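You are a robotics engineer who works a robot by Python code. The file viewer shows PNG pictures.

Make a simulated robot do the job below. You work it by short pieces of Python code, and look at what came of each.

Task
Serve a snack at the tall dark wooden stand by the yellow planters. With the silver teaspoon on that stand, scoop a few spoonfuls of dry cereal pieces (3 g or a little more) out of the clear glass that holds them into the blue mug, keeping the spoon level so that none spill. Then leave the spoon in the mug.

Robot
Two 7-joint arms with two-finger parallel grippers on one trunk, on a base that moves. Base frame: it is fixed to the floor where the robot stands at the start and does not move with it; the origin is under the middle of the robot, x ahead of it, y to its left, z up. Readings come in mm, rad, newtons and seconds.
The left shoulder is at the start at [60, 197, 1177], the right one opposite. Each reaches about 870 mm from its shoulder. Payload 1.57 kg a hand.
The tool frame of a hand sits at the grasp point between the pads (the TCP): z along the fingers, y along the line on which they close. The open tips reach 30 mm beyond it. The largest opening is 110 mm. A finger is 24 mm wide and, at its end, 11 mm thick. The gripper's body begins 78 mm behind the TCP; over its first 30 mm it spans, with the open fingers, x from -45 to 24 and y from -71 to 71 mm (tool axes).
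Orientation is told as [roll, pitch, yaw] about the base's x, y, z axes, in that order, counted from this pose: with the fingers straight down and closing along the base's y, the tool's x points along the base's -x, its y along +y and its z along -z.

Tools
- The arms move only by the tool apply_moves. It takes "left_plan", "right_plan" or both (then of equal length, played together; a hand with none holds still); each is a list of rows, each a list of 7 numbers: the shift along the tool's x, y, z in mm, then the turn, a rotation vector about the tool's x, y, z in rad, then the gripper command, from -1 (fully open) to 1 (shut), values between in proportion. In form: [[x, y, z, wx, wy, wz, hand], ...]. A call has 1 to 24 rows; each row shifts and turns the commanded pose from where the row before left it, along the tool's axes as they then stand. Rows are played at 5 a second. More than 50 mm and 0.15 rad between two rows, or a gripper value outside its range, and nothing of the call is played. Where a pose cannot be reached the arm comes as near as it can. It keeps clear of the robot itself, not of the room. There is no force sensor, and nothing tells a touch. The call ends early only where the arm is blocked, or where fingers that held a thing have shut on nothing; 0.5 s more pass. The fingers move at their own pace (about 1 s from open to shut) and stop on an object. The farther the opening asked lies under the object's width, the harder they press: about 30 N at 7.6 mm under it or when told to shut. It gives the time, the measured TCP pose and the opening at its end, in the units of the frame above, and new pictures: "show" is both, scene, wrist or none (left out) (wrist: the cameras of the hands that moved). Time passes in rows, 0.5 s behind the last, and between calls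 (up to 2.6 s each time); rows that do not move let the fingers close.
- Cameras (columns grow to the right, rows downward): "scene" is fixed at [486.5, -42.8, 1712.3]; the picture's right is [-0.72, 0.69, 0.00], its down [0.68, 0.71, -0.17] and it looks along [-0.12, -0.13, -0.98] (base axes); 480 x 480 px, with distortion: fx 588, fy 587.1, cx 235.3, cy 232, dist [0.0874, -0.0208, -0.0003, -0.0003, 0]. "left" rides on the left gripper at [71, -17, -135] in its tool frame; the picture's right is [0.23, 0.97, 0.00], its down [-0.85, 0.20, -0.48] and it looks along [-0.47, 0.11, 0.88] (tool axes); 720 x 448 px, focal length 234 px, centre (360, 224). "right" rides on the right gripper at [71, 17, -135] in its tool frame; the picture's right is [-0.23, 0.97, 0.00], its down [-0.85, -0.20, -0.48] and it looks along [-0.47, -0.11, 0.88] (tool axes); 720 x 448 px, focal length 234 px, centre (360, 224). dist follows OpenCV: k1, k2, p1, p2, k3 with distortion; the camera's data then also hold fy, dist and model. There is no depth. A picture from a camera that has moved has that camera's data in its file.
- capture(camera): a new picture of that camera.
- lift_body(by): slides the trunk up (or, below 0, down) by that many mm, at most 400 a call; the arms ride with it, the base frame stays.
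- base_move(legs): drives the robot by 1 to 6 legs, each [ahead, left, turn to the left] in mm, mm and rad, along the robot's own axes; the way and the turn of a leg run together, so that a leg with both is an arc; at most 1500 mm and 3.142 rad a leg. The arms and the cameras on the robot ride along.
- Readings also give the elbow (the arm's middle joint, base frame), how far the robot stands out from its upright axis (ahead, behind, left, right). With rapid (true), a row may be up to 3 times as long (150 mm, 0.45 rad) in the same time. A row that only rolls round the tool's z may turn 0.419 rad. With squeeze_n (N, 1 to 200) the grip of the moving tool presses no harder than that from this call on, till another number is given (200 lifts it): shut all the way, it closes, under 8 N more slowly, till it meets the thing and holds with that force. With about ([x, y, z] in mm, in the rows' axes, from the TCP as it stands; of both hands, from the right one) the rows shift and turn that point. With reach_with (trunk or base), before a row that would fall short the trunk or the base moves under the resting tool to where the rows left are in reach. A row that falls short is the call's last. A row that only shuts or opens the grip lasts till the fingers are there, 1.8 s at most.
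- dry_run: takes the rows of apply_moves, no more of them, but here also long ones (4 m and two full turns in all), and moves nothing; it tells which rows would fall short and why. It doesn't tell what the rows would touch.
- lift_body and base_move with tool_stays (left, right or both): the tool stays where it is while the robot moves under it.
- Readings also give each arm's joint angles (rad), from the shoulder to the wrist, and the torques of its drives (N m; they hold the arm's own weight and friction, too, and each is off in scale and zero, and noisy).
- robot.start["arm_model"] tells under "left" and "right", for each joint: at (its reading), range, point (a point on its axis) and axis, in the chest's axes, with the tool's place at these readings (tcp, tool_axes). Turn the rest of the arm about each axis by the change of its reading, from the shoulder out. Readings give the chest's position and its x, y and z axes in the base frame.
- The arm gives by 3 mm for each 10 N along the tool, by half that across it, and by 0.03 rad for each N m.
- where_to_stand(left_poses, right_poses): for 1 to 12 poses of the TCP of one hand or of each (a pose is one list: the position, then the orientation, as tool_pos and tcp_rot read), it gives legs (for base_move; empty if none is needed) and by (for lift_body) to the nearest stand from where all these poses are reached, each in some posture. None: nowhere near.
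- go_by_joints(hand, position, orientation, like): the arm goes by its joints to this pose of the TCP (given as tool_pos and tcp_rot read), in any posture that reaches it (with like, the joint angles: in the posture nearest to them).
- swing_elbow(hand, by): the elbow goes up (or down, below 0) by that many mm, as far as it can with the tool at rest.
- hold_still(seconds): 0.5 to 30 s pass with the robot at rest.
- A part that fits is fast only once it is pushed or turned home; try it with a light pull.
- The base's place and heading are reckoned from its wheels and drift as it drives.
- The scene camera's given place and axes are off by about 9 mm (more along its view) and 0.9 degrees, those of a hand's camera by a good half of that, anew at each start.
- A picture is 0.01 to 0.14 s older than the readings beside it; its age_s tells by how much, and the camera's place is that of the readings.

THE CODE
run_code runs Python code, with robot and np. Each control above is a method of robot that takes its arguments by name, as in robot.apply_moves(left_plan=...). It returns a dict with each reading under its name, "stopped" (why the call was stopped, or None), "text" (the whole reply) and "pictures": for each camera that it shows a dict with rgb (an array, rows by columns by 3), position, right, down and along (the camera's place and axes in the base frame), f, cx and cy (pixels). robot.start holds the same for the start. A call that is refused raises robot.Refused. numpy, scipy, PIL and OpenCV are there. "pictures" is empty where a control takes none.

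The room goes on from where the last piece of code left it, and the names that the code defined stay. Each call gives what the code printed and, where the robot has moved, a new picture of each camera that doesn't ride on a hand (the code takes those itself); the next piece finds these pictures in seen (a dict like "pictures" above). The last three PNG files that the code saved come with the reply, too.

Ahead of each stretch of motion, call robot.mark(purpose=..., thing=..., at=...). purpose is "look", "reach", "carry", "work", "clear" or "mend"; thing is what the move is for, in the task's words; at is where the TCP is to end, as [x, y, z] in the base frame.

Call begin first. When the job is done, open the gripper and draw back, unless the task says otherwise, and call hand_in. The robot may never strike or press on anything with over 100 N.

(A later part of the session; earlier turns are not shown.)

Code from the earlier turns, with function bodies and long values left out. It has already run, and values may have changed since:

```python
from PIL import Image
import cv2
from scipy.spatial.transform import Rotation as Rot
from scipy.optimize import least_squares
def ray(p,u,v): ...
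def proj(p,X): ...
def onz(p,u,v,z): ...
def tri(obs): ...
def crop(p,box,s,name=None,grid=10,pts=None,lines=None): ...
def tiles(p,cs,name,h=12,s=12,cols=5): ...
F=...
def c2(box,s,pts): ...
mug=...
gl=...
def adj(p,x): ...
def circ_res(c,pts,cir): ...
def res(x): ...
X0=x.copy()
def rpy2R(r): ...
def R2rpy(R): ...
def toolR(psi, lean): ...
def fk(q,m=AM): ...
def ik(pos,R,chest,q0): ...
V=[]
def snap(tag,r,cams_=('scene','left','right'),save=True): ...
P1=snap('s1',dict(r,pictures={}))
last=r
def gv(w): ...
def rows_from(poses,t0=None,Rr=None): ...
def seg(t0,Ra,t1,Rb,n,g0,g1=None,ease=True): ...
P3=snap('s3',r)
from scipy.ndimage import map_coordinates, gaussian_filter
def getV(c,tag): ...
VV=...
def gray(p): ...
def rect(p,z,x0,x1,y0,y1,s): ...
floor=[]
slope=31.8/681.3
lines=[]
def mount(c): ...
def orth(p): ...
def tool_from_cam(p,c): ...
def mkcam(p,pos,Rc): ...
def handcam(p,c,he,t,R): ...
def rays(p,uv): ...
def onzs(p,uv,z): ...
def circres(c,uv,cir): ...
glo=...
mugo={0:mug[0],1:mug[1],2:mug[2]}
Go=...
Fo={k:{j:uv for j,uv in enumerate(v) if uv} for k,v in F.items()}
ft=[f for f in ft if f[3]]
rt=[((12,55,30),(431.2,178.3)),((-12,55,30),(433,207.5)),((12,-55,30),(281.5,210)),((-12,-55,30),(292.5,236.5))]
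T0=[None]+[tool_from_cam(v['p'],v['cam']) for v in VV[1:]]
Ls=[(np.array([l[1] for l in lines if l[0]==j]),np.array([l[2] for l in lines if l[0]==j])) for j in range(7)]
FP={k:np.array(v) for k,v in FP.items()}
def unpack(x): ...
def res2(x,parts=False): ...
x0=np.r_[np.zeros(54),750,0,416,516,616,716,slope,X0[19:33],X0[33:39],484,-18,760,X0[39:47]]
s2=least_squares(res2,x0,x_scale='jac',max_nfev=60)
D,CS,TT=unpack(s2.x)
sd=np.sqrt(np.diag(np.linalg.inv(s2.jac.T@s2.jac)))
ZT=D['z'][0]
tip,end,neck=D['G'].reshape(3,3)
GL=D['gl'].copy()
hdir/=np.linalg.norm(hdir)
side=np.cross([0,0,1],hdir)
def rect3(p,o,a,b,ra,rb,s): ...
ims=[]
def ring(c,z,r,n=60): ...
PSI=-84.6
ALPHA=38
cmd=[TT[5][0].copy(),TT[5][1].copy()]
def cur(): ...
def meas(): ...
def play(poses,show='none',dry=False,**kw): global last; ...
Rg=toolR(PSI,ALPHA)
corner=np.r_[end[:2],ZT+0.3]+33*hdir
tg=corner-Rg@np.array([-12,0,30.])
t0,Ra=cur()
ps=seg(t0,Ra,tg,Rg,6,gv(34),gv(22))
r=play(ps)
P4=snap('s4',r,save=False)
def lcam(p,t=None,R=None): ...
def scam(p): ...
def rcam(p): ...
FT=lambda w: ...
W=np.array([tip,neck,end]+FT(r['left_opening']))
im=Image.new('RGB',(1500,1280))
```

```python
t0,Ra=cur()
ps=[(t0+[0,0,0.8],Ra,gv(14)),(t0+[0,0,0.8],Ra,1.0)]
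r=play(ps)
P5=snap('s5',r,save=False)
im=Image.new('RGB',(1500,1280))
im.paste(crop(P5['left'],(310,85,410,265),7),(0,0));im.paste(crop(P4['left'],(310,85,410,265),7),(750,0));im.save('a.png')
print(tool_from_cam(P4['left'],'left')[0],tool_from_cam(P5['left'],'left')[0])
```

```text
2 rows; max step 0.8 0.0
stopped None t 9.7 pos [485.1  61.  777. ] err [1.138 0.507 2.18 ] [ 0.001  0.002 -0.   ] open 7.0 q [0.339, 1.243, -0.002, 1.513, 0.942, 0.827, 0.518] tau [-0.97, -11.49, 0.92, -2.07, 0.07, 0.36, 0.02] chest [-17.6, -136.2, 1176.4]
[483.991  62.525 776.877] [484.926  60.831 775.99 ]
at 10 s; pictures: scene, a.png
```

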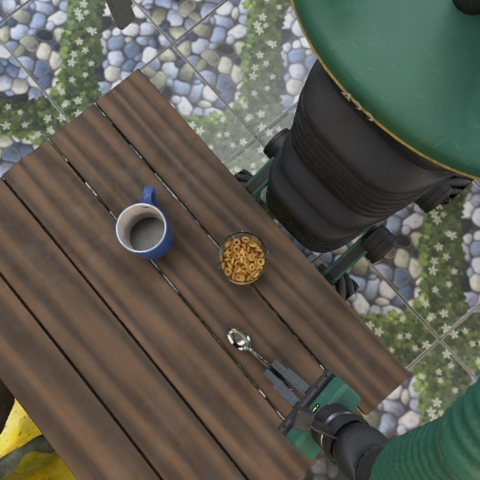

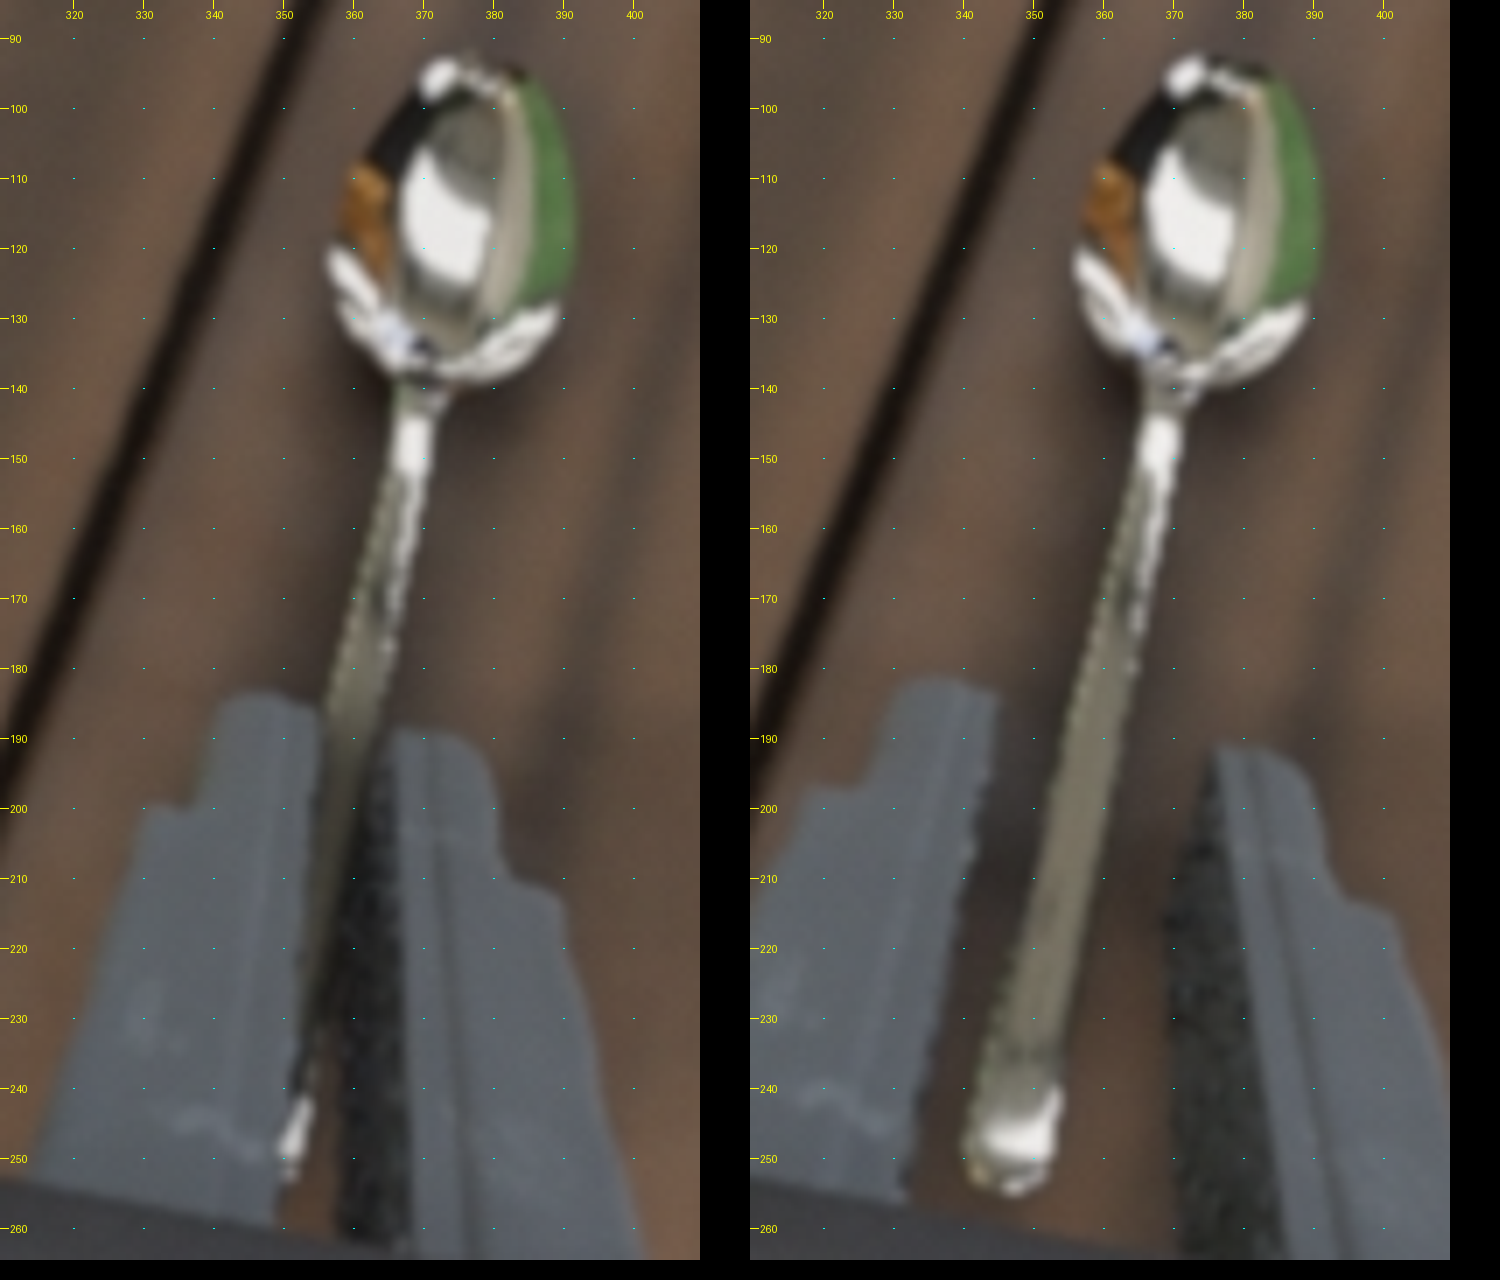

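```python
def find_lines(p,g,gap,z,ys=np.arange(-470,160,12),w=6):
    out=[]
    for li in range(4):
        for y in ys:
            X=np.array([gap[li]+gap[4]*y,y,z])
            if (X-p['position'])@p['along']<50: continue
            a,b=proj(p,[X,X+[gap[4],1,0]]);d=(b-a)/np.linalg.norm(b-a);n=np.array([-d[1],d[0]])
            if not(12<a[0]<g.shape[1]-12 and 12<a[1]<230): continue
            ss=np.arange(-12,12.01,.25)
            pr=np.mean([map_coordinates(g,[a[1]+ss*n[1]+k*d[1],a[0]+ss*n[0]+k*d[0]],order=1) for k in(-2,-1,0,1,2)],0)
            k=pr.argmin();bg=np.median(pr)
            if k<18 or k>len(ss)-19 or pr[k]>0.6*bg or pr.max()>1.45*bg or min(pr[k-18],pr[k+18])<0.7*bg: continue
            w=np.clip(0.8*bg-pr[k-16:k+17],0,None);s_=(w*ss[k-16:k+17]).sum()/w.sum()
            out.append((li,a+s_*n))
    return np.array([o[0] for o in out]),np.array([o[1] for o in out])
v4=getV('left','s4');t4=np.array([484.6,61.5,776.5]);R4=tool_from_cam(P4['left'],'left')[1]
L4=find_lines(lcam(P4['left'],t4,R4),gray(P4['left']),D['gap'],ZT);print(len(L4[0]))
def linres(c,li,uv,gap,z):
    X=onzs(c,uv,z-1);X[:,0]=gap[li]+gap[4]*X[:,1];a=proj(c,X);b=proj(c,X+[gap[4],1,0]);e=b-a;e/=np.linalg.norm(e,axis=1)[:,None];w=uv-a
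    return w[:,0]*e[:,1]-w[:,1]*e[:,0]
def res3(x,parts=False):
    o=res2(x[:-6],True);d,cs,T=unpack(x[:-6]);e=x[-6:];t=t4+e[:3];R=Rot.from_rotvec(e[3:]).as_matrix()@R4
    c=handcam(P4['left'],'left',d['left'],t,R)
    o['p4']=e/[.7,.7,.5,.002,.002,.002]
    o['l4']=linres(c,*L4,d['gap'],d['z'][0])/1.2
    o['g4']=(proj(c,d['G'].reshape(3,3))-[(377.5,93),(346.2,254.8),(370,138)]).ravel()/0.8
    f=lambda a,b:t+R@np.array([a,b*11.45,30])
    o['f4']=np.r_[(proj(c,[f(12,-1),f(12,1),f(-12,1)])-[(345.3,183.6),(375.7,190.6),(368,217.3)]).ravel(),(proj(cs[0],[f(12,-1),f(12,1)])-[(264,371.6),(273.7,360)]).ravel(),(proj(cs[6],[f(12,-1),f(12,1),f(-12,-1)])-[(615.9,168.6),(618,156.8),(619,164)]).ravel()]/0.6
    o['touch']=np.array([f(-12,0)[2]-d['z'][0]])/0.5
    return o if parts else np.concatenate(list(o.values()))
s3=least_squares(res3,np.r_[s2.x,np.zeros(6)],x_scale='jac',max_nfev=40)
D,CS,TT=unpack(s3.x[:-6])
for k in ('sc','left','right','z','G','mug','gl'): print(k,D[k])
print(D['pose'].reshape(-1,6),s3.x[-6:])
for k,v in res3(s3.x,True).items(): print(k,len(v),np.sqrt((v**2).mean()).round(2),end='; ')
ZT=D['z'][0];tip,end,neck=D['G'].reshape(3,3);GL=D['gl'].copy();MUG=D['mug'].copy()
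tG=t4+s3.x[-6:-3];RG=Rot.from_rotvec(s3.x[-3:]).as_matrix()@R4
TIP=RG.T@(tip-tG);NECK=RG.T@(neck-tG);END=RG.T@(end-tG);print(tG,cmd[0],TIP,NECK,END)
# spoon underside, (distance behind tip, height over tip) as it lay
under=np.array([(0,-.5),(6,-4.5),(14,-8.5),(24,-10.5),(34,-7.5),(43,0.5),(51,3),(57,2.5),(70,-.3),(89,-4.3),(100,-6.5),(106,-10.5),(112,-8.5),(121,-10.5),(139,-8)])
dd=np.arange(0,139.1,1);under=np.c_[dd,np.interp(dd,*under.T)]
def sp2d(u,z,th):
    a=np.radians(th);f=np.array([np.cos(a),-np.sin(a)]);n=np.array([np.sin(a),np.cos(a)])
    return np.array([u,z])-under[:,:1]*f+under[:,1:]*n
def clear_near(u,z,th,rim=None,taper=.055):
    rim=GL if rim is None else rim
    Q=sp2d(u,z,th);ri=rim[3]-1.2;best=1e9
    for a,b in Q:
        wall=-(ri-(rim[2]-min(b,rim[2]))*taper)
        dx=a-wall;dz=b-(rim[2]+.5)
        best=min(best,np.hypot(dx,dz) if dx>0 and dz>0 else max(dx,dz))
    return best
def minth(u,z,m=3.5,**k):
    for th in np.arange(-3,85,.5):
        if clear_near(u,z,th,**k)>=m: return th
for u,z in [(-16,803),(-12,792),(-7,782),(2,779),(12,780),(21,785),(26,795),(30,805),(31,815),(31,825),(31,835),(28,845),(24,853)]: print(u,z,minth(u,z))
```

```text
57
sc [-2.26  10.146 11.096 -0.005 -0.01   0.013]
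left [-1.422  4.494 -6.647  0.012  0.006  0.001]
right [-0.791  0.829  5.88  -0.005  0.004 -0.006]
z [744.436]
G [495.302 -53.502 754.247 481.921  84.91  748.102 490.46   -8.044 759.347]
mug [ 486.893 -255.29   840.601   37.129]
gl [ 404.228 -117.329  835.789   38.386]
[[ 1.759  0.588  0.801 -0.002 -0.002 -0.001]
 [ 2.456  1.412  0.928  0.     0.    -0.001]
 [-1.53   2.178  0.378  0.     0.001  0.   ]
 [ 0.406 -0.427 -0.664  0.001  0.001  0.001]
 [ 0.725 -0.434  0.087 -0.001 -0.     0.   ]
 [-0.415  1.534 -0.776  0.001  0.001  0.001]] [-0.466 -0.696 -0.309 -0.002 -0.002  0.   ]
prior 18 1.2; pose 36 0.53; floor 424 0.52; zf 1 0.69; lines 407 0.38; F 40 0.58; G 30 0.82; mug 24 0.47; gl 53 0.75; ft 20 0.85; rt 8 0.76; p4 6 0.71; l4 57 0.18; g4 6 0.49; f4 16 0.64; touch 1 1.4; [484.134  60.804 776.191] [483.962  60.493 774.82 ] [77.251 -0.408 87.774] [44.275  0.153 55.709] [-36.347  -0.055   7.338]
-16 803 73.5
-12 792 66.0
-7 782 63.0
2 779 59.0
12 780 53.0
21 785 45.5
26 795 37.0
30 805 29.0
31 815 21.0
31 825 14.0
31 835 8.5
28 845 3.0
24 853 -1.0
at 10 s; pictures: none, as the robot has not moved
```

```python
cmd[0]=np.array([484.3,60.7,775.8])
def hv(psi): a=np.radians(psi);return np.array([np.cos(a),np.sin(a),0])
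def spose(ptip,th,psi=PSI,roll=0):
    R=toolR(psi,ALPHA-th)
    if roll:
        ax=toolR(psi,90-th)[:,2];R=Rot.from_rotvec(ax*np.radians(roll)).as_matrix()@R
    return np.array(ptip)-R@TIP,R,1.0
def gpt(u,z,w=0,psi=PSI,c=None):
    c=GL if c is None else c
    return np.r_[c[:2],z]+u*hv(psi)+w*hv(psi+90)
def bez(Pn,u):
    Pn=[np.array(p,float) for p in Pn]
    while len(Pn)>1: Pn=[a+(b-a)*u for a,b in zip(Pn,Pn[1:])]
    return Pn[0]
sm=lambda u:3*u*u-2*u**3
def curtip(): return cmd[0]+cmd[1]@TIP
p0=curtip();p1=gpt(-13,846);n=14;ps=[]
for i in range(1,n+1):
    u=i/n;ue=0.3*u+0.7*sm(u)
    p=bez([p0,p0+[0,0,75],p1+[25,20,35],p1],ue);th=68*(0.5*u+0.5*sm(u))
    ps.append(spose(p,th));print(p.round(),round(np.linalg.norm(p[:2]-GL[:2])),round(th))
play(ps,dry=True)
robot.mark(purpose='carry',thing='silver teaspoon',at=[float(v) for v in ps[-1][0]])
r=play(ps)
def look(tag,extra=None):
    global PP
    PP=snap(tag,dict(last,pictures={}),save=False)
    W=np.vstack([[curtip(),cmd[0]+cmd[1]@NECK],ring(GL,GL[2],GL[3],25),ring(MUG,MUG[2],MUG[3],25)])
    crop(PP['left'],(270,30,490,210),6,'a.png',grid=20,pts=proj(lcam(PP['left']),W))
    crop(PP['scene'],(95,170,315,340),6,'b.png',grid=20,pts=proj(CS[0],W))
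    crop(PP['right'],(440,95,700,235),6,'c.png',grid=20,pts=proj(CS[6],W))
look('s6')
```

```text
[495. -54. 761.] 111 3
[494. -54. 772.] 110 7
[491. -56. 786.] 107 11
[487. -58. 800.] 102 16
[479. -61. 816.] 94 22
[470. -66. 830.] 83 28
[459. -72. 841.] 71 34
[447. -78. 850.] 58 40
[435. -84. 855.] 46 46
[425. -90. 857.] 35 52
[416. -95. 856.] 25 57
[410. -99. 853.] 19 61
[ 406. -102.  849.] 15 65
[ 403. -104.  846.] 13 68
14 rows; max step 27.9 0.106
every row is in reach
14 rows; max step 27.9 0.106
stopped None t 14.7 pos [402.8 -83.9 961. ] err [ 2.368 -2.387  0.36 ] [0.002 0.002 0.005] open 7.0 q [-0.475, 0.723, 0.178, 1.733, -0.553, 1.14, 2.655] tau [-0.12, -11.94, 0.57, -4.42, -0.24, 0.55, 0.01] chest [-17.1, -139.5, 1173.3]
at 15 s; pictures: scene, a.png, b.png, c.png
```

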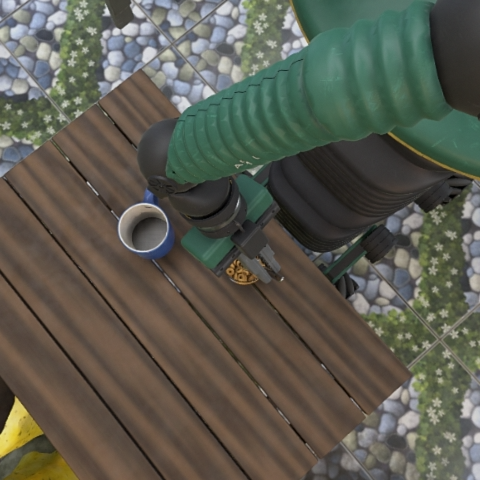

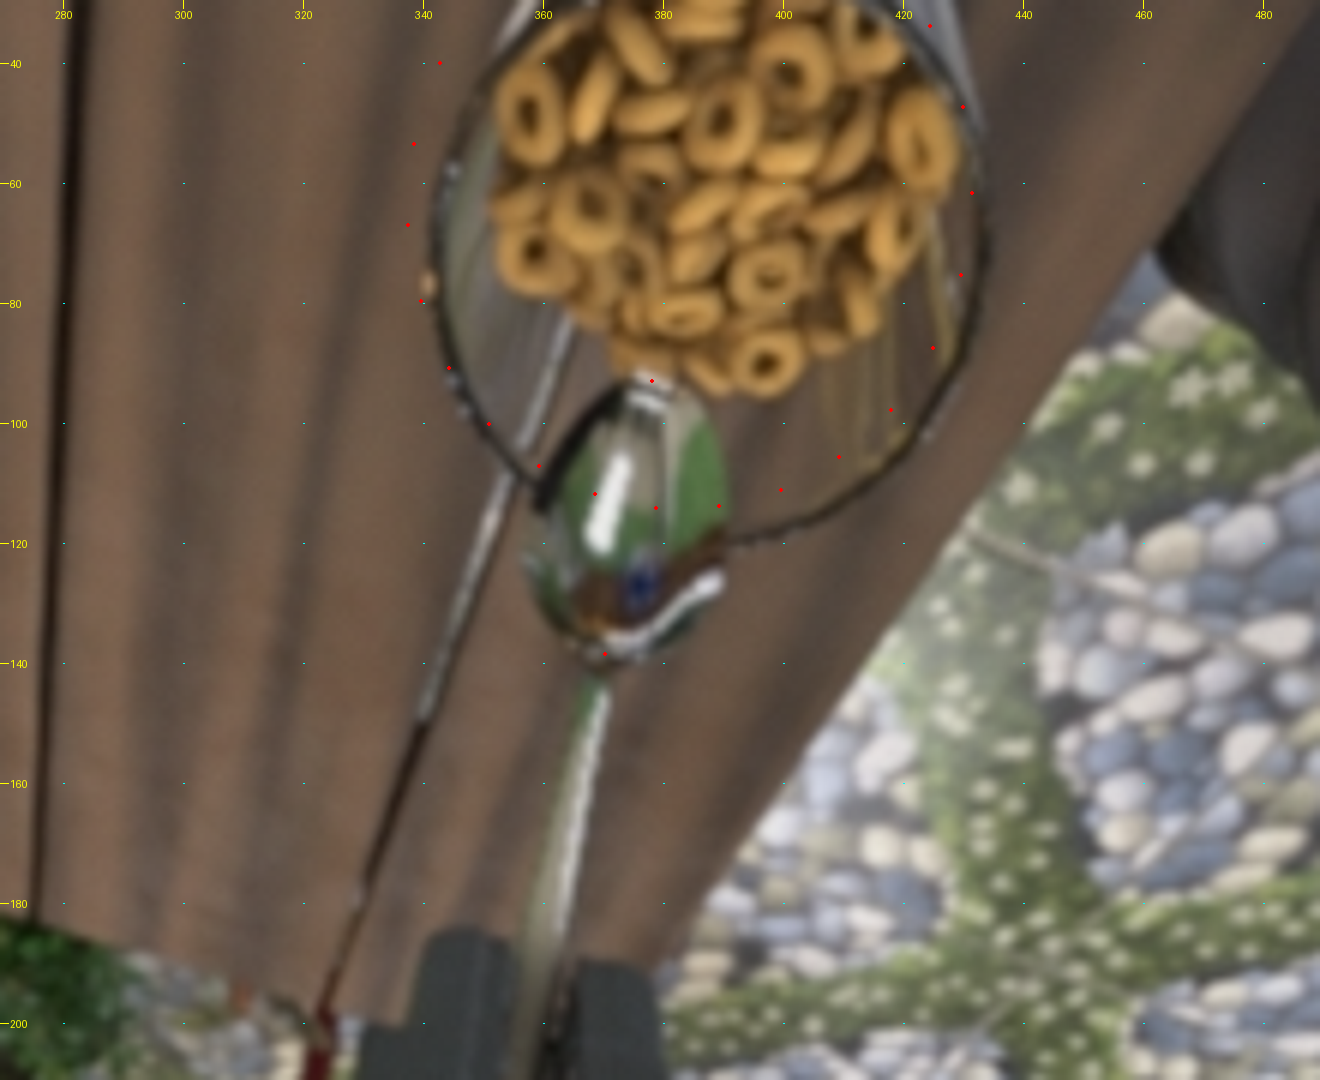

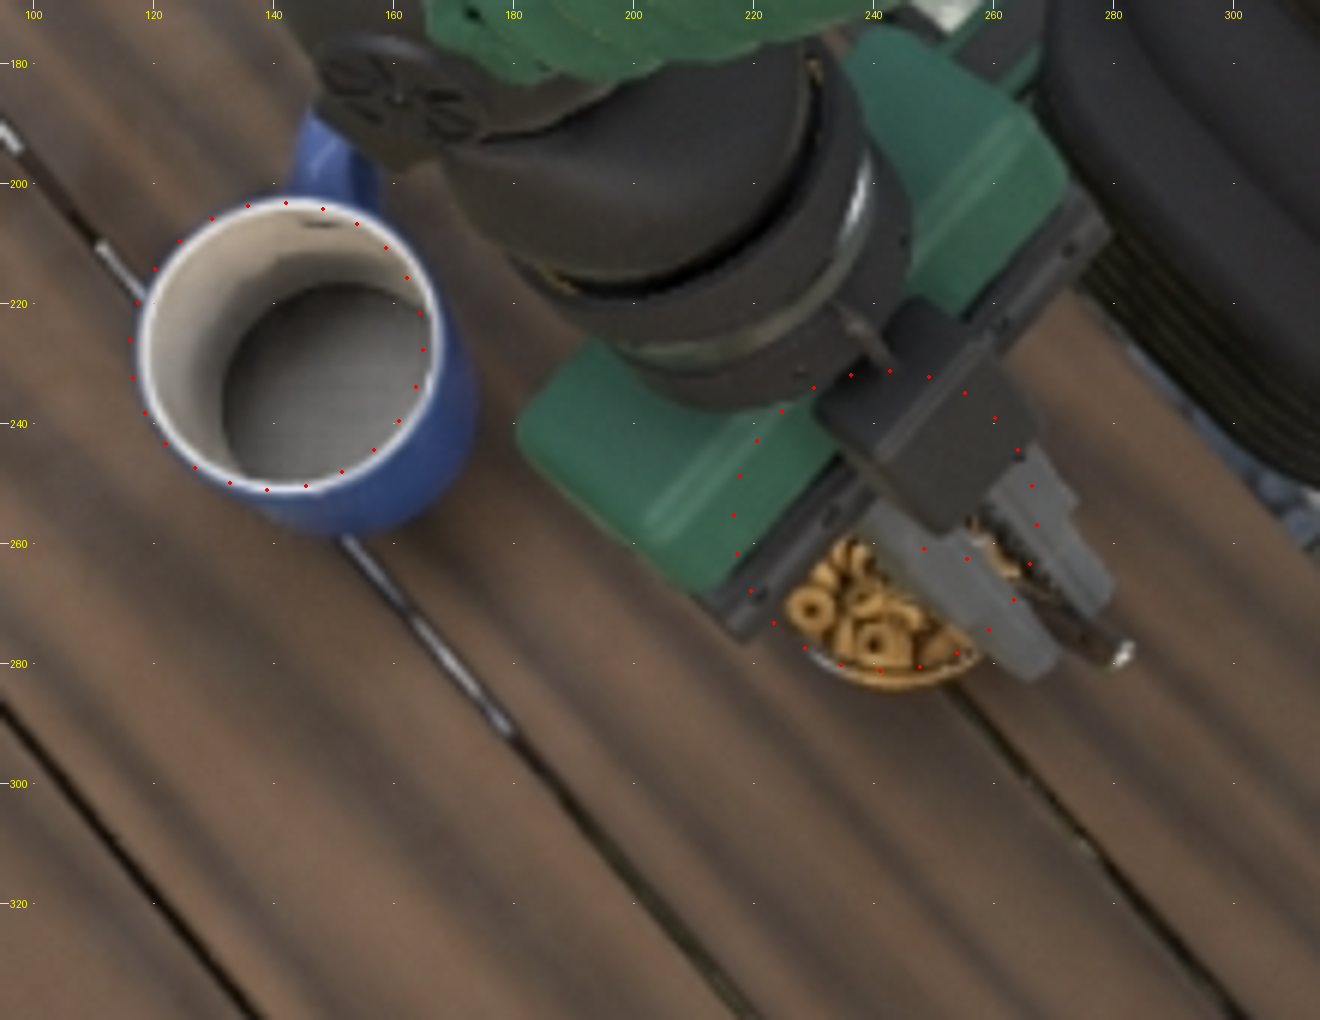

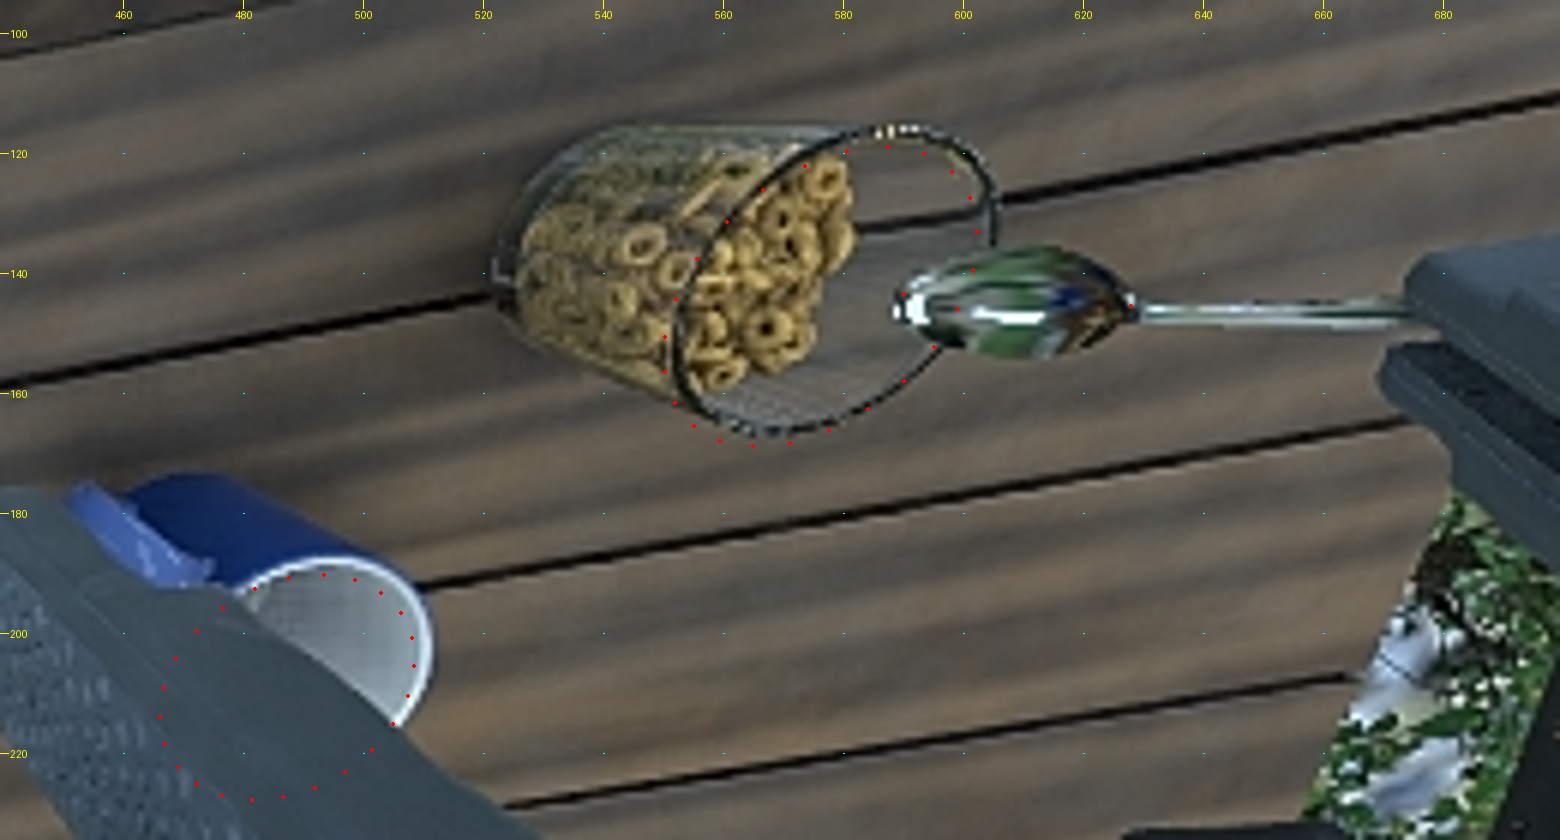

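```python
def flow(pa,pb,pts,h=14,m=8):
    A=gray(pa);B=gray(pb)
    for u,v in pts:
        T=A[v-h:v+h+1,u-h:u+h+1];c=cv2.matchTemplate(B[v-h-m:v+h+m+1,u-h-m:u+h+m+1],T,cv2.TM_CCOEFF_NORMED);a,b=np.unravel_index(c.argmax(),c.shape)
        if 0<a<2*m and 0<b<2*m:
            dy=.5*(c[a-1,b]-c[a+1,b])/(c[a-1,b]-2*c[a,b]+c[a+1,b]);dx=.5*(c[a,b-1]-c[a,b+1])/(c[a,b-1]-2*c[a,b]+c[a,b+1])
            print((u,v),round(float(b+dx-m),2),round(float(a+dy-m),2),c.max().round(2))
print('scene floor');flow(P5['scene'],PP['scene'],[(30,30),(30,100),(200,30),(260,30),(455,400),(440,450)])
print('scene table');flow(P5['scene'],PP['scene'],[(135,240),(28,425)])
print('right floor');flow(P5['right'],PP['right'],[(60,60),(200,170),(300,50),(560,40)])
print('right table');flow(P5['right'],PP['right'],[(495,200),(545,140)])
print({k:v for k,v in PP['scene'].items() if k!='rgb'})
for v in V[-12:]:
    if v['cam']=='right':print(v['tag'],v['t'],v['p']['position'],v['p']['along'],v['p']['right'])
print(tool_from_cam(PP['left'],'left')[0],cmd[0]);print(last['text'])
Image.fromarray(PP['left']['rgb']).resize((1440,896),Image.LANCZOS).save('a.png')
```

```text
scene floor
(30, 30) 0.01 -0.0 1.0
(30, 100) -0.03 -0.0 1.0
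(200, 30) 0.01 0.03 1.0
(260, 30) 0.01 0.0 1.0
scene table
(135, 240) 2.26 -0.13 0.99
(28, 425) 1.14 -0.81 0.98
right floor
(60, 60) -0.97 -0.82 0.97
(200, 170) -0.12 0.04 1.0
(300, 50) -0.03 -0.08 0.99
(560, 40) -0.05 -0.04 0.99
right table
(495, 200) 2.08 -2.03 0.89
(545, 140) 2.16 -2.19 0.76
{'position': array([ 486.5,  -42.8, 1712.3]), 'right': array([-0.723,  0.691,  0.   ]), 'down': array([ 0.681,  0.712, -0.174]), 'along': array([-0.12 , -0.126, -0.985]), 'f': 588.0, 'cx': 235.3, 'cy': 232.0, 'fy': 587.1, 'dist': array([ 0.087, -0.021, -0.   , -0.   ,  0.   ]), 'model': 'radial', 'age_s': 0.067}
s3 [ 334.2 -459.7 1097.2] [ 261.9 -443.1 1231.8] [ 0.464 -0.111 -0.879] [ 0.232  0.973 -0.001]
s4 [ 331.5 -459.7 1096.7] [ 259.9 -443.5 1231.3] [ 0.463 -0.111 -0.879] [ 0.231  0.973 -0.001]
s5 [ 333.6 -461.  1096.7] [ 261.7 -444.9 1229.9] [ 0.464 -0.111 -0.879] [ 0.23   0.973 -0.001]
s6 [ 333.3 -462.5 1095.9] [ 261.5 -444.6 1231.5] [ 0.463 -0.108 -0.88 ] [0.231 0.973 0.002]
[401.973 -84.895 960.464] [400.432 -81.513 960.64 ]
t: 14.7
left_tool_pos: [402.8, -83.9, 961.0]
left_tcp_rot: [0.002, -0.526, 1.669]
left_opening: 7.0
left_joint angles: [-0.475, 0.723, 0.178, 1.733, -0.553, 1.14, 2.655]
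left_joint torques: [-0.12, -11.94, 0.57, -4.42, -0.24, 0.55, 0.01]
left_elbow: [243.5, -53.4, 1385.6]
right_tool_pos: [333.3, -462.5, 1095.9]
right_tcp_rot: [0.001, 0.001, -0.004]
right_opening: 110.0
right_joint angles: [0.208, 0.023, -0.199, 2.147, 0.005, 0.974, -0.408]
right_joint torques: [0.2, -6.81, 0.22, -6.28, 0.0, 0.01, 0.02]
right_elbow: [79.9, -350.2, 1483.8]
left joints allow a turn about the tool's z of: [6.109, 0.0]
trunk travel left (down, up): [-672.0, 318.0]
robot x, y, heading: [-16.1, -139.2, -0.005]
stands out: [488.0, 310.0, 302.0, 395.0]
chest position: [-17.1, -139.5, 1173.3]
chest axes: [[1.0, -0.0036, -0.0018], [0.0036, 1.0, 0.0013], [0.0018, -0.0013, 1.0]]
at 15 s; pictures: a.png
```

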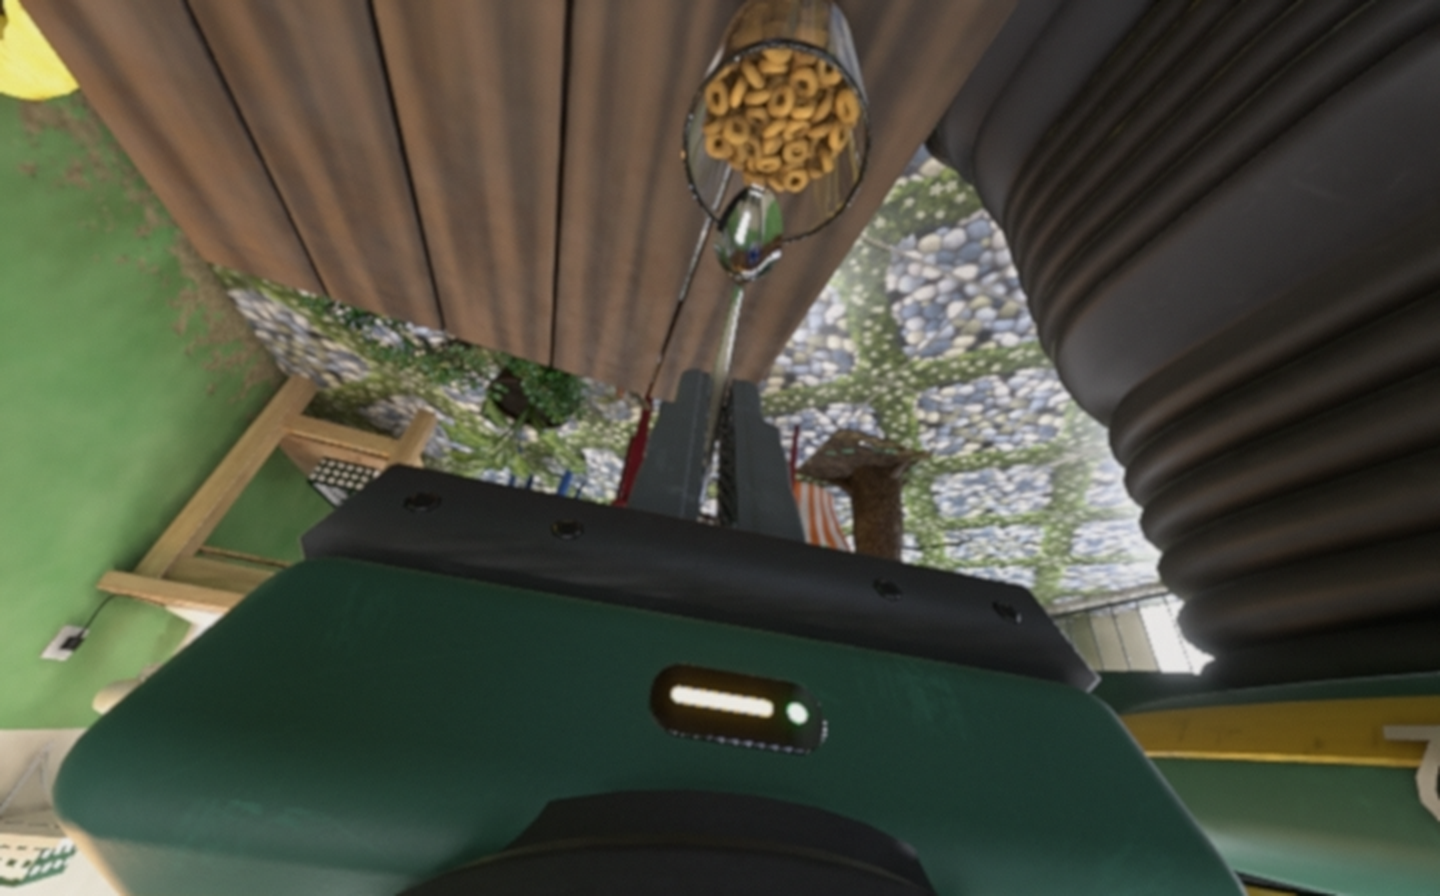

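```python
rr=robot.capture(camera='scene');pn=rr['pictures']['scene'];print(rr.get('t'))
pts=[(135,240),(28,425),(98,106),(52,142),(135,78),(25,185)]
for a,b,n in ((P1['scene'],P3['scene'],'1-3'),(P3['scene'],P4['scene'],'3-4'),(P4['scene'],P5['scene'],'4-5'),(P5['scene'],PP['scene'],'5-6'),(PP['scene'],pn,'6-now')):
    print(n);flow(a,b,pts[:2])
def edgeshift(pa,pb,a,b):
    a=np.array(a,float);b=np.array(b,float);d=(b-a)/np.linalg.norm(b-a);n=np.array([-d[1],d[0]]);ss=np.arange(-8,8.01,.1)
    pr=[np.mean([map_coordinates(gray(p),[q[1]+ss*n[1],q[0]+ss*n[0]],order=1) for q in np.linspace(a,b,30)],0) for p in(pa,pb)]
    return n,[ss[p.argmin()].round(1) for p in pr]
A=np.dstack([gray(P1['scene']),gray(pn),gray(pn)]).astype(np.uint8)
Image.fromarray(np.clip(A*1.5,0,255).astype(np.uint8)).resize((1440,1440),Image.BICUBIC).save('a.png')
A=np.dstack([gray(P3['right']),gray(PP['right']),gray(PP['right'])]).astype(np.uint8)[40:300,320:720]
Image.fromarray(np.clip(A*1.3,0,255).astype(np.uint8)).resize((1600,1040),Image.BICUBIC).save('b.png')
```

```text
None
1-3
(135, 240) 0.0 -0.02 1.0
(28, 425) -0.01 -0.0 1.0
3-4
(135, 240) 0.01 -0.01 1.0
(28, 425) -0.02 0.01 1.0
4-5
(135, 240) 0.02 -0.01 1.0
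(28, 425) -0.01 -0.0 1.0
5-6
(135, 240) 2.26 -0.13 0.99
(28, 425) 1.14 -0.81 0.98
6-now
(135, 240) 0.02 -0.01 1.0
(28, 425) -0.01 -0.0 1.0
at 15 s; pictures: a.png, b.png
```

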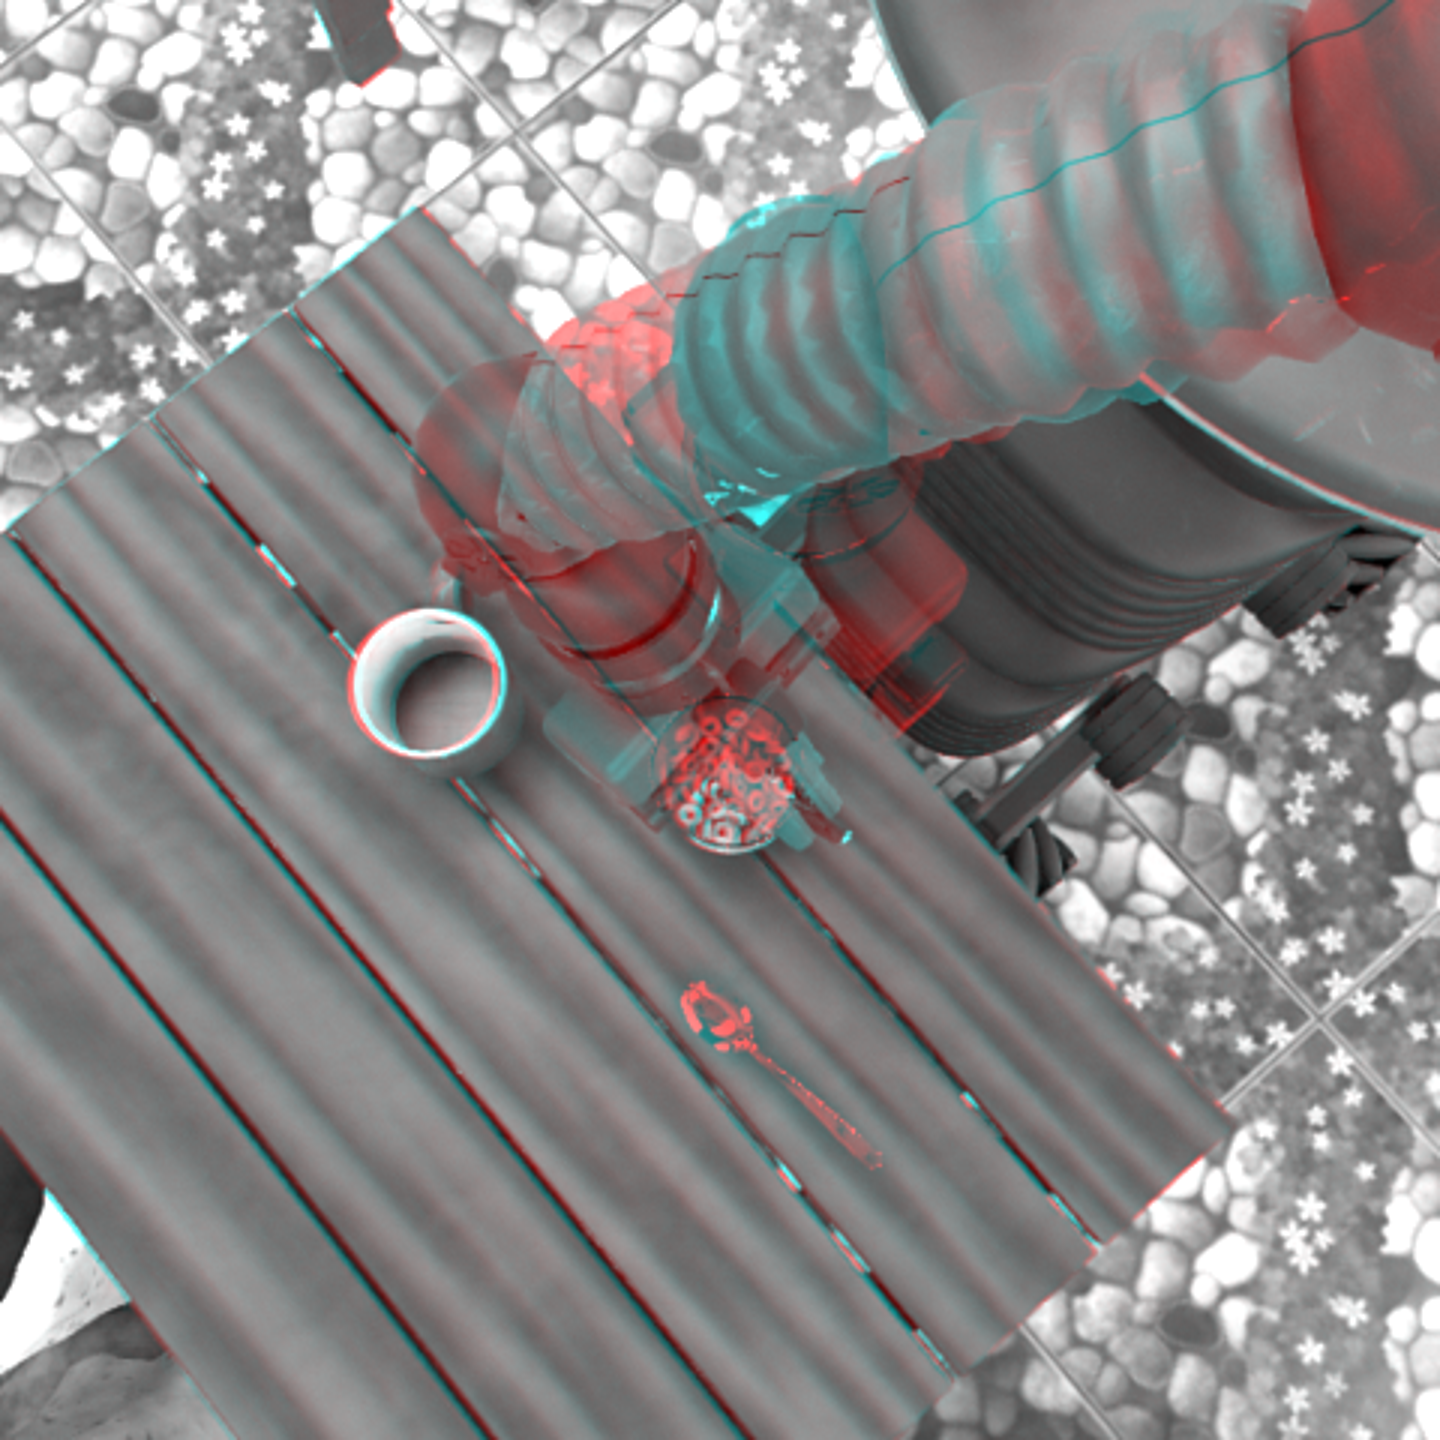

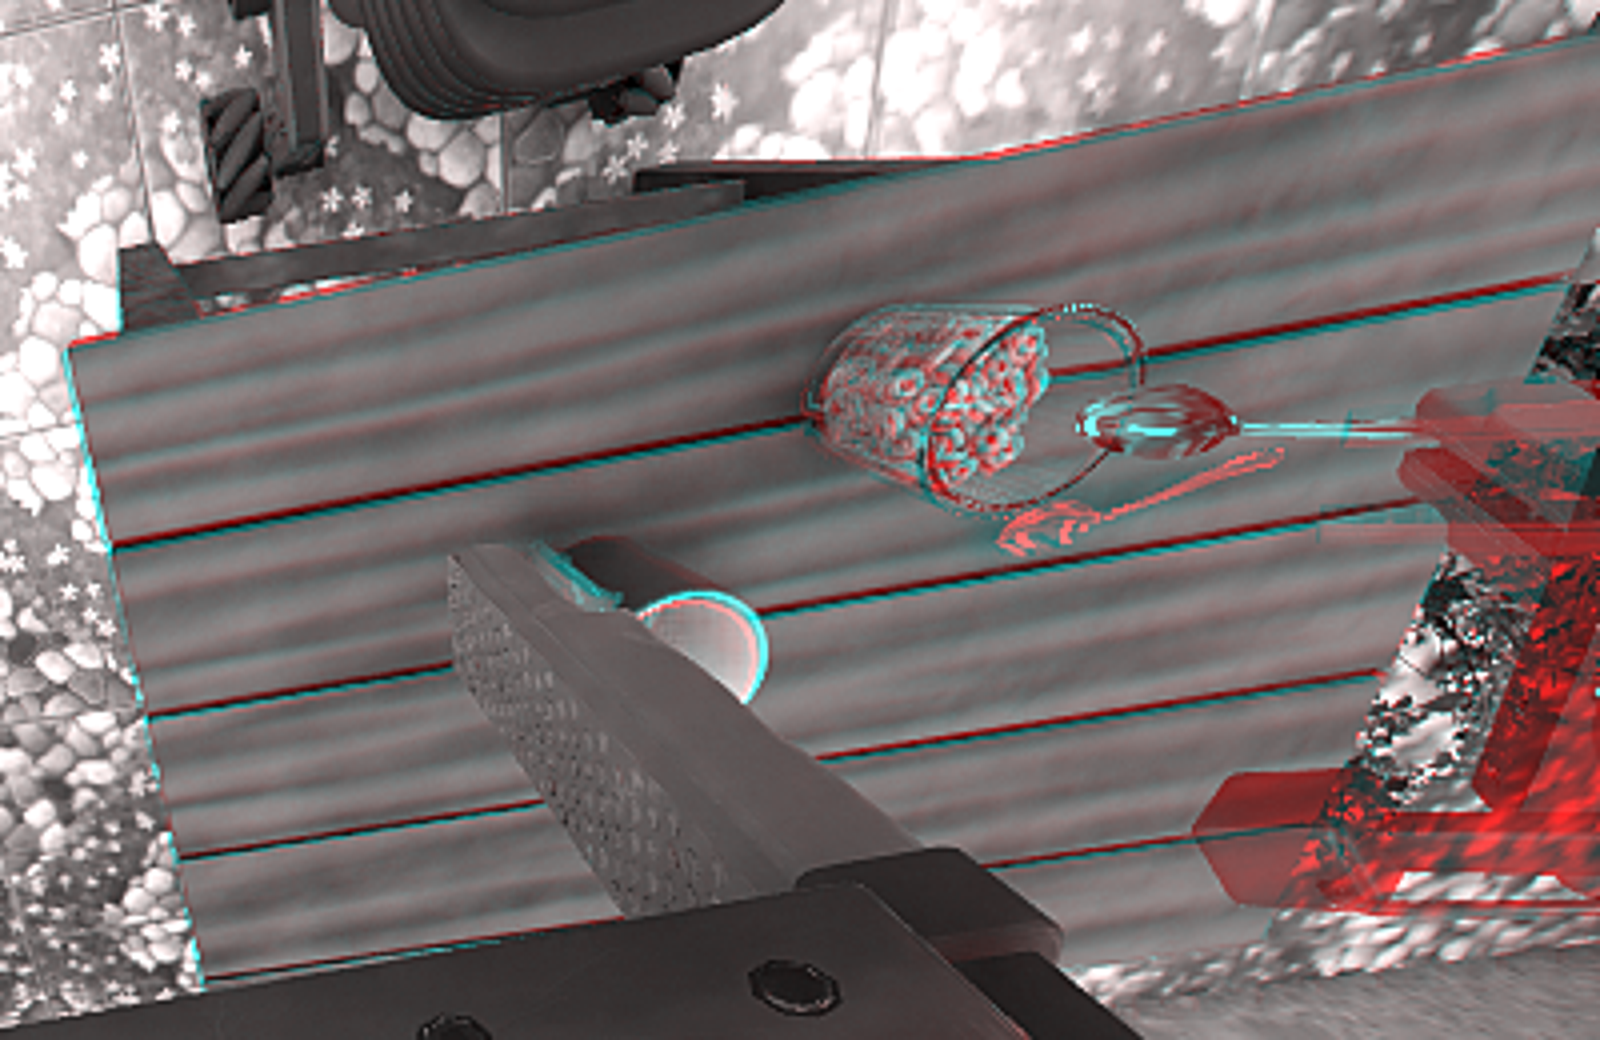

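```python
def fit_rim(c,cir,dark=True,free=(0,1),rng=8,skip=None,zr=(0,)):
    g=gaussian_filter(gray(c),0.7);a=np.linspace(0,2*np.pi,120,endpoint=False);e=np.c_[np.cos(a),np.sin(a),0*a]
    def score(d):
        o=np.array(cir[:3])+d
        f=lambda r_:map_coordinates(g,proj(c,o+e*r_).T[::-1],order=1,mode='nearest')
        m=f(cir[3]);s1=f(cir[3]+3)-m;s2_=f(cir[3]-3)-m
        if not dark:s1,s2_=-s1,-s2_
        return (np.tanh(s1/25)+np.tanh(s2_/25)+np.tanh(np.minimum(s1,s2_)/20)).mean()
    best=max(((score(np.array([x,y,z])),x,y,z) for x in np.arange(-rng,rng+.1,1) for y in np.arange(-rng,rng+.1,1) for z in zr))
    best=max(((score(np.array([best[1]+x,best[2]+y,best[3]])),best[1]+x,best[2]+y,best[3]) for x in np.arange(-1,1.1,.2) for y in np.arange(-1,1.1,.2)))
    return np.array(best).round(2)
print('left',fit_rim(lcam(PP['left']),GL),fit_rim(lcam(PP['left']),GL,zr=range(-5,6)))
print('scene mug',fit_rim(scam(PP['scene']),MUG,False),fit_rim(scam(P3['scene']),MUG,False),fit_rim(scam(P3['scene']),GL))
print('right',fit_rim(rcam(PP['right']),GL),fit_rim(rcam(P3['right']),GL))
c=rcam(PP['right']);print(onz(c,588.5,146.5,846),curtip())
```

```text
left [ 1.77 -4.6   4.2   0.  ] [ 1.77 -4.6   4.2   0.  ]
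scene mug [ 2.61 -2.4   2.8   0.  ] [2.62 0.2  0.6  0.  ] [ 0.59  0.4  -0.    0.  ]
right [ 1.58 -2.6   3.2   0.  ] [ 1.41  0.2  -0.4   0.  ]
[ 407.229 -105.869  846.   ] [ 403.005 -104.386  846.   ]
at 15 s; pictures: none, as the robot has not moved
```

```python
GL0=GL.copy();MUG0=MUG.copy()
GL[:2]+=[-2.6,2.4];MUG[:2]+=[-2.6,2.4];cmd[0]=cmd[0]+[2,-1.8,0]
from scipy.interpolate import PchipInterpolator
def scoop(keys,w=0,psi=PSI):
    K=np.array(keys,float);f=PchipInterpolator(K[:,0],K[:,1:]);out=[];cl=[]
    for i in range(int(K[0,0])+1,int(K[-1,0])+1):
        u,z,th=f(i);out.append(spose(gpt(u,z,w,psi),th,psi));cl.append(round(clear_near(u,z,th),1))
    print('rim clearance',min(cl));return out
K1=[(0,-12,846,68),(1,-13,832,68),(2,-13,815,68),(3,-13,804,68),(5,-11,792,66),(7,-5,783,62),(9,4,780,57.5),(11,13,781,52),(13,21,787,44.5),(15,26.5,797,35.5),(17,29.5,808,26.5),(19,30,821,17),(21,30,836,8),(23,26,851,0),(24,24,856,-2)]
ps=scoop(K1)
play(ps,dry=True)
robot.mark(purpose='work',thing='dry cereal pieces in the clear glass',at=[float(v) for v in ps[-1][0]])
r=play(ps);look('s7')
```

```text
rim clearance 3.6
24 rows; max step 17.0 0.083
every row is in reach
24 rows; max step 17.0 0.083
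stopped None t 20.5 pos [392.  -22.3 870.7] err [-0.601  1.476 -2.883] [0.006 0.002 0.005] open 7.0 q [1.026, 1.185, 0.901, 2.138, -0.511, 0.356, 1.728] tau [-0.48, -9.49, 6.52, -0.44, 0.21, -0.14, 0.03] chest [-17.6, -136.7, 1176.1]
at 21 s; pictures: scene, a.png, b.png, c.png
```

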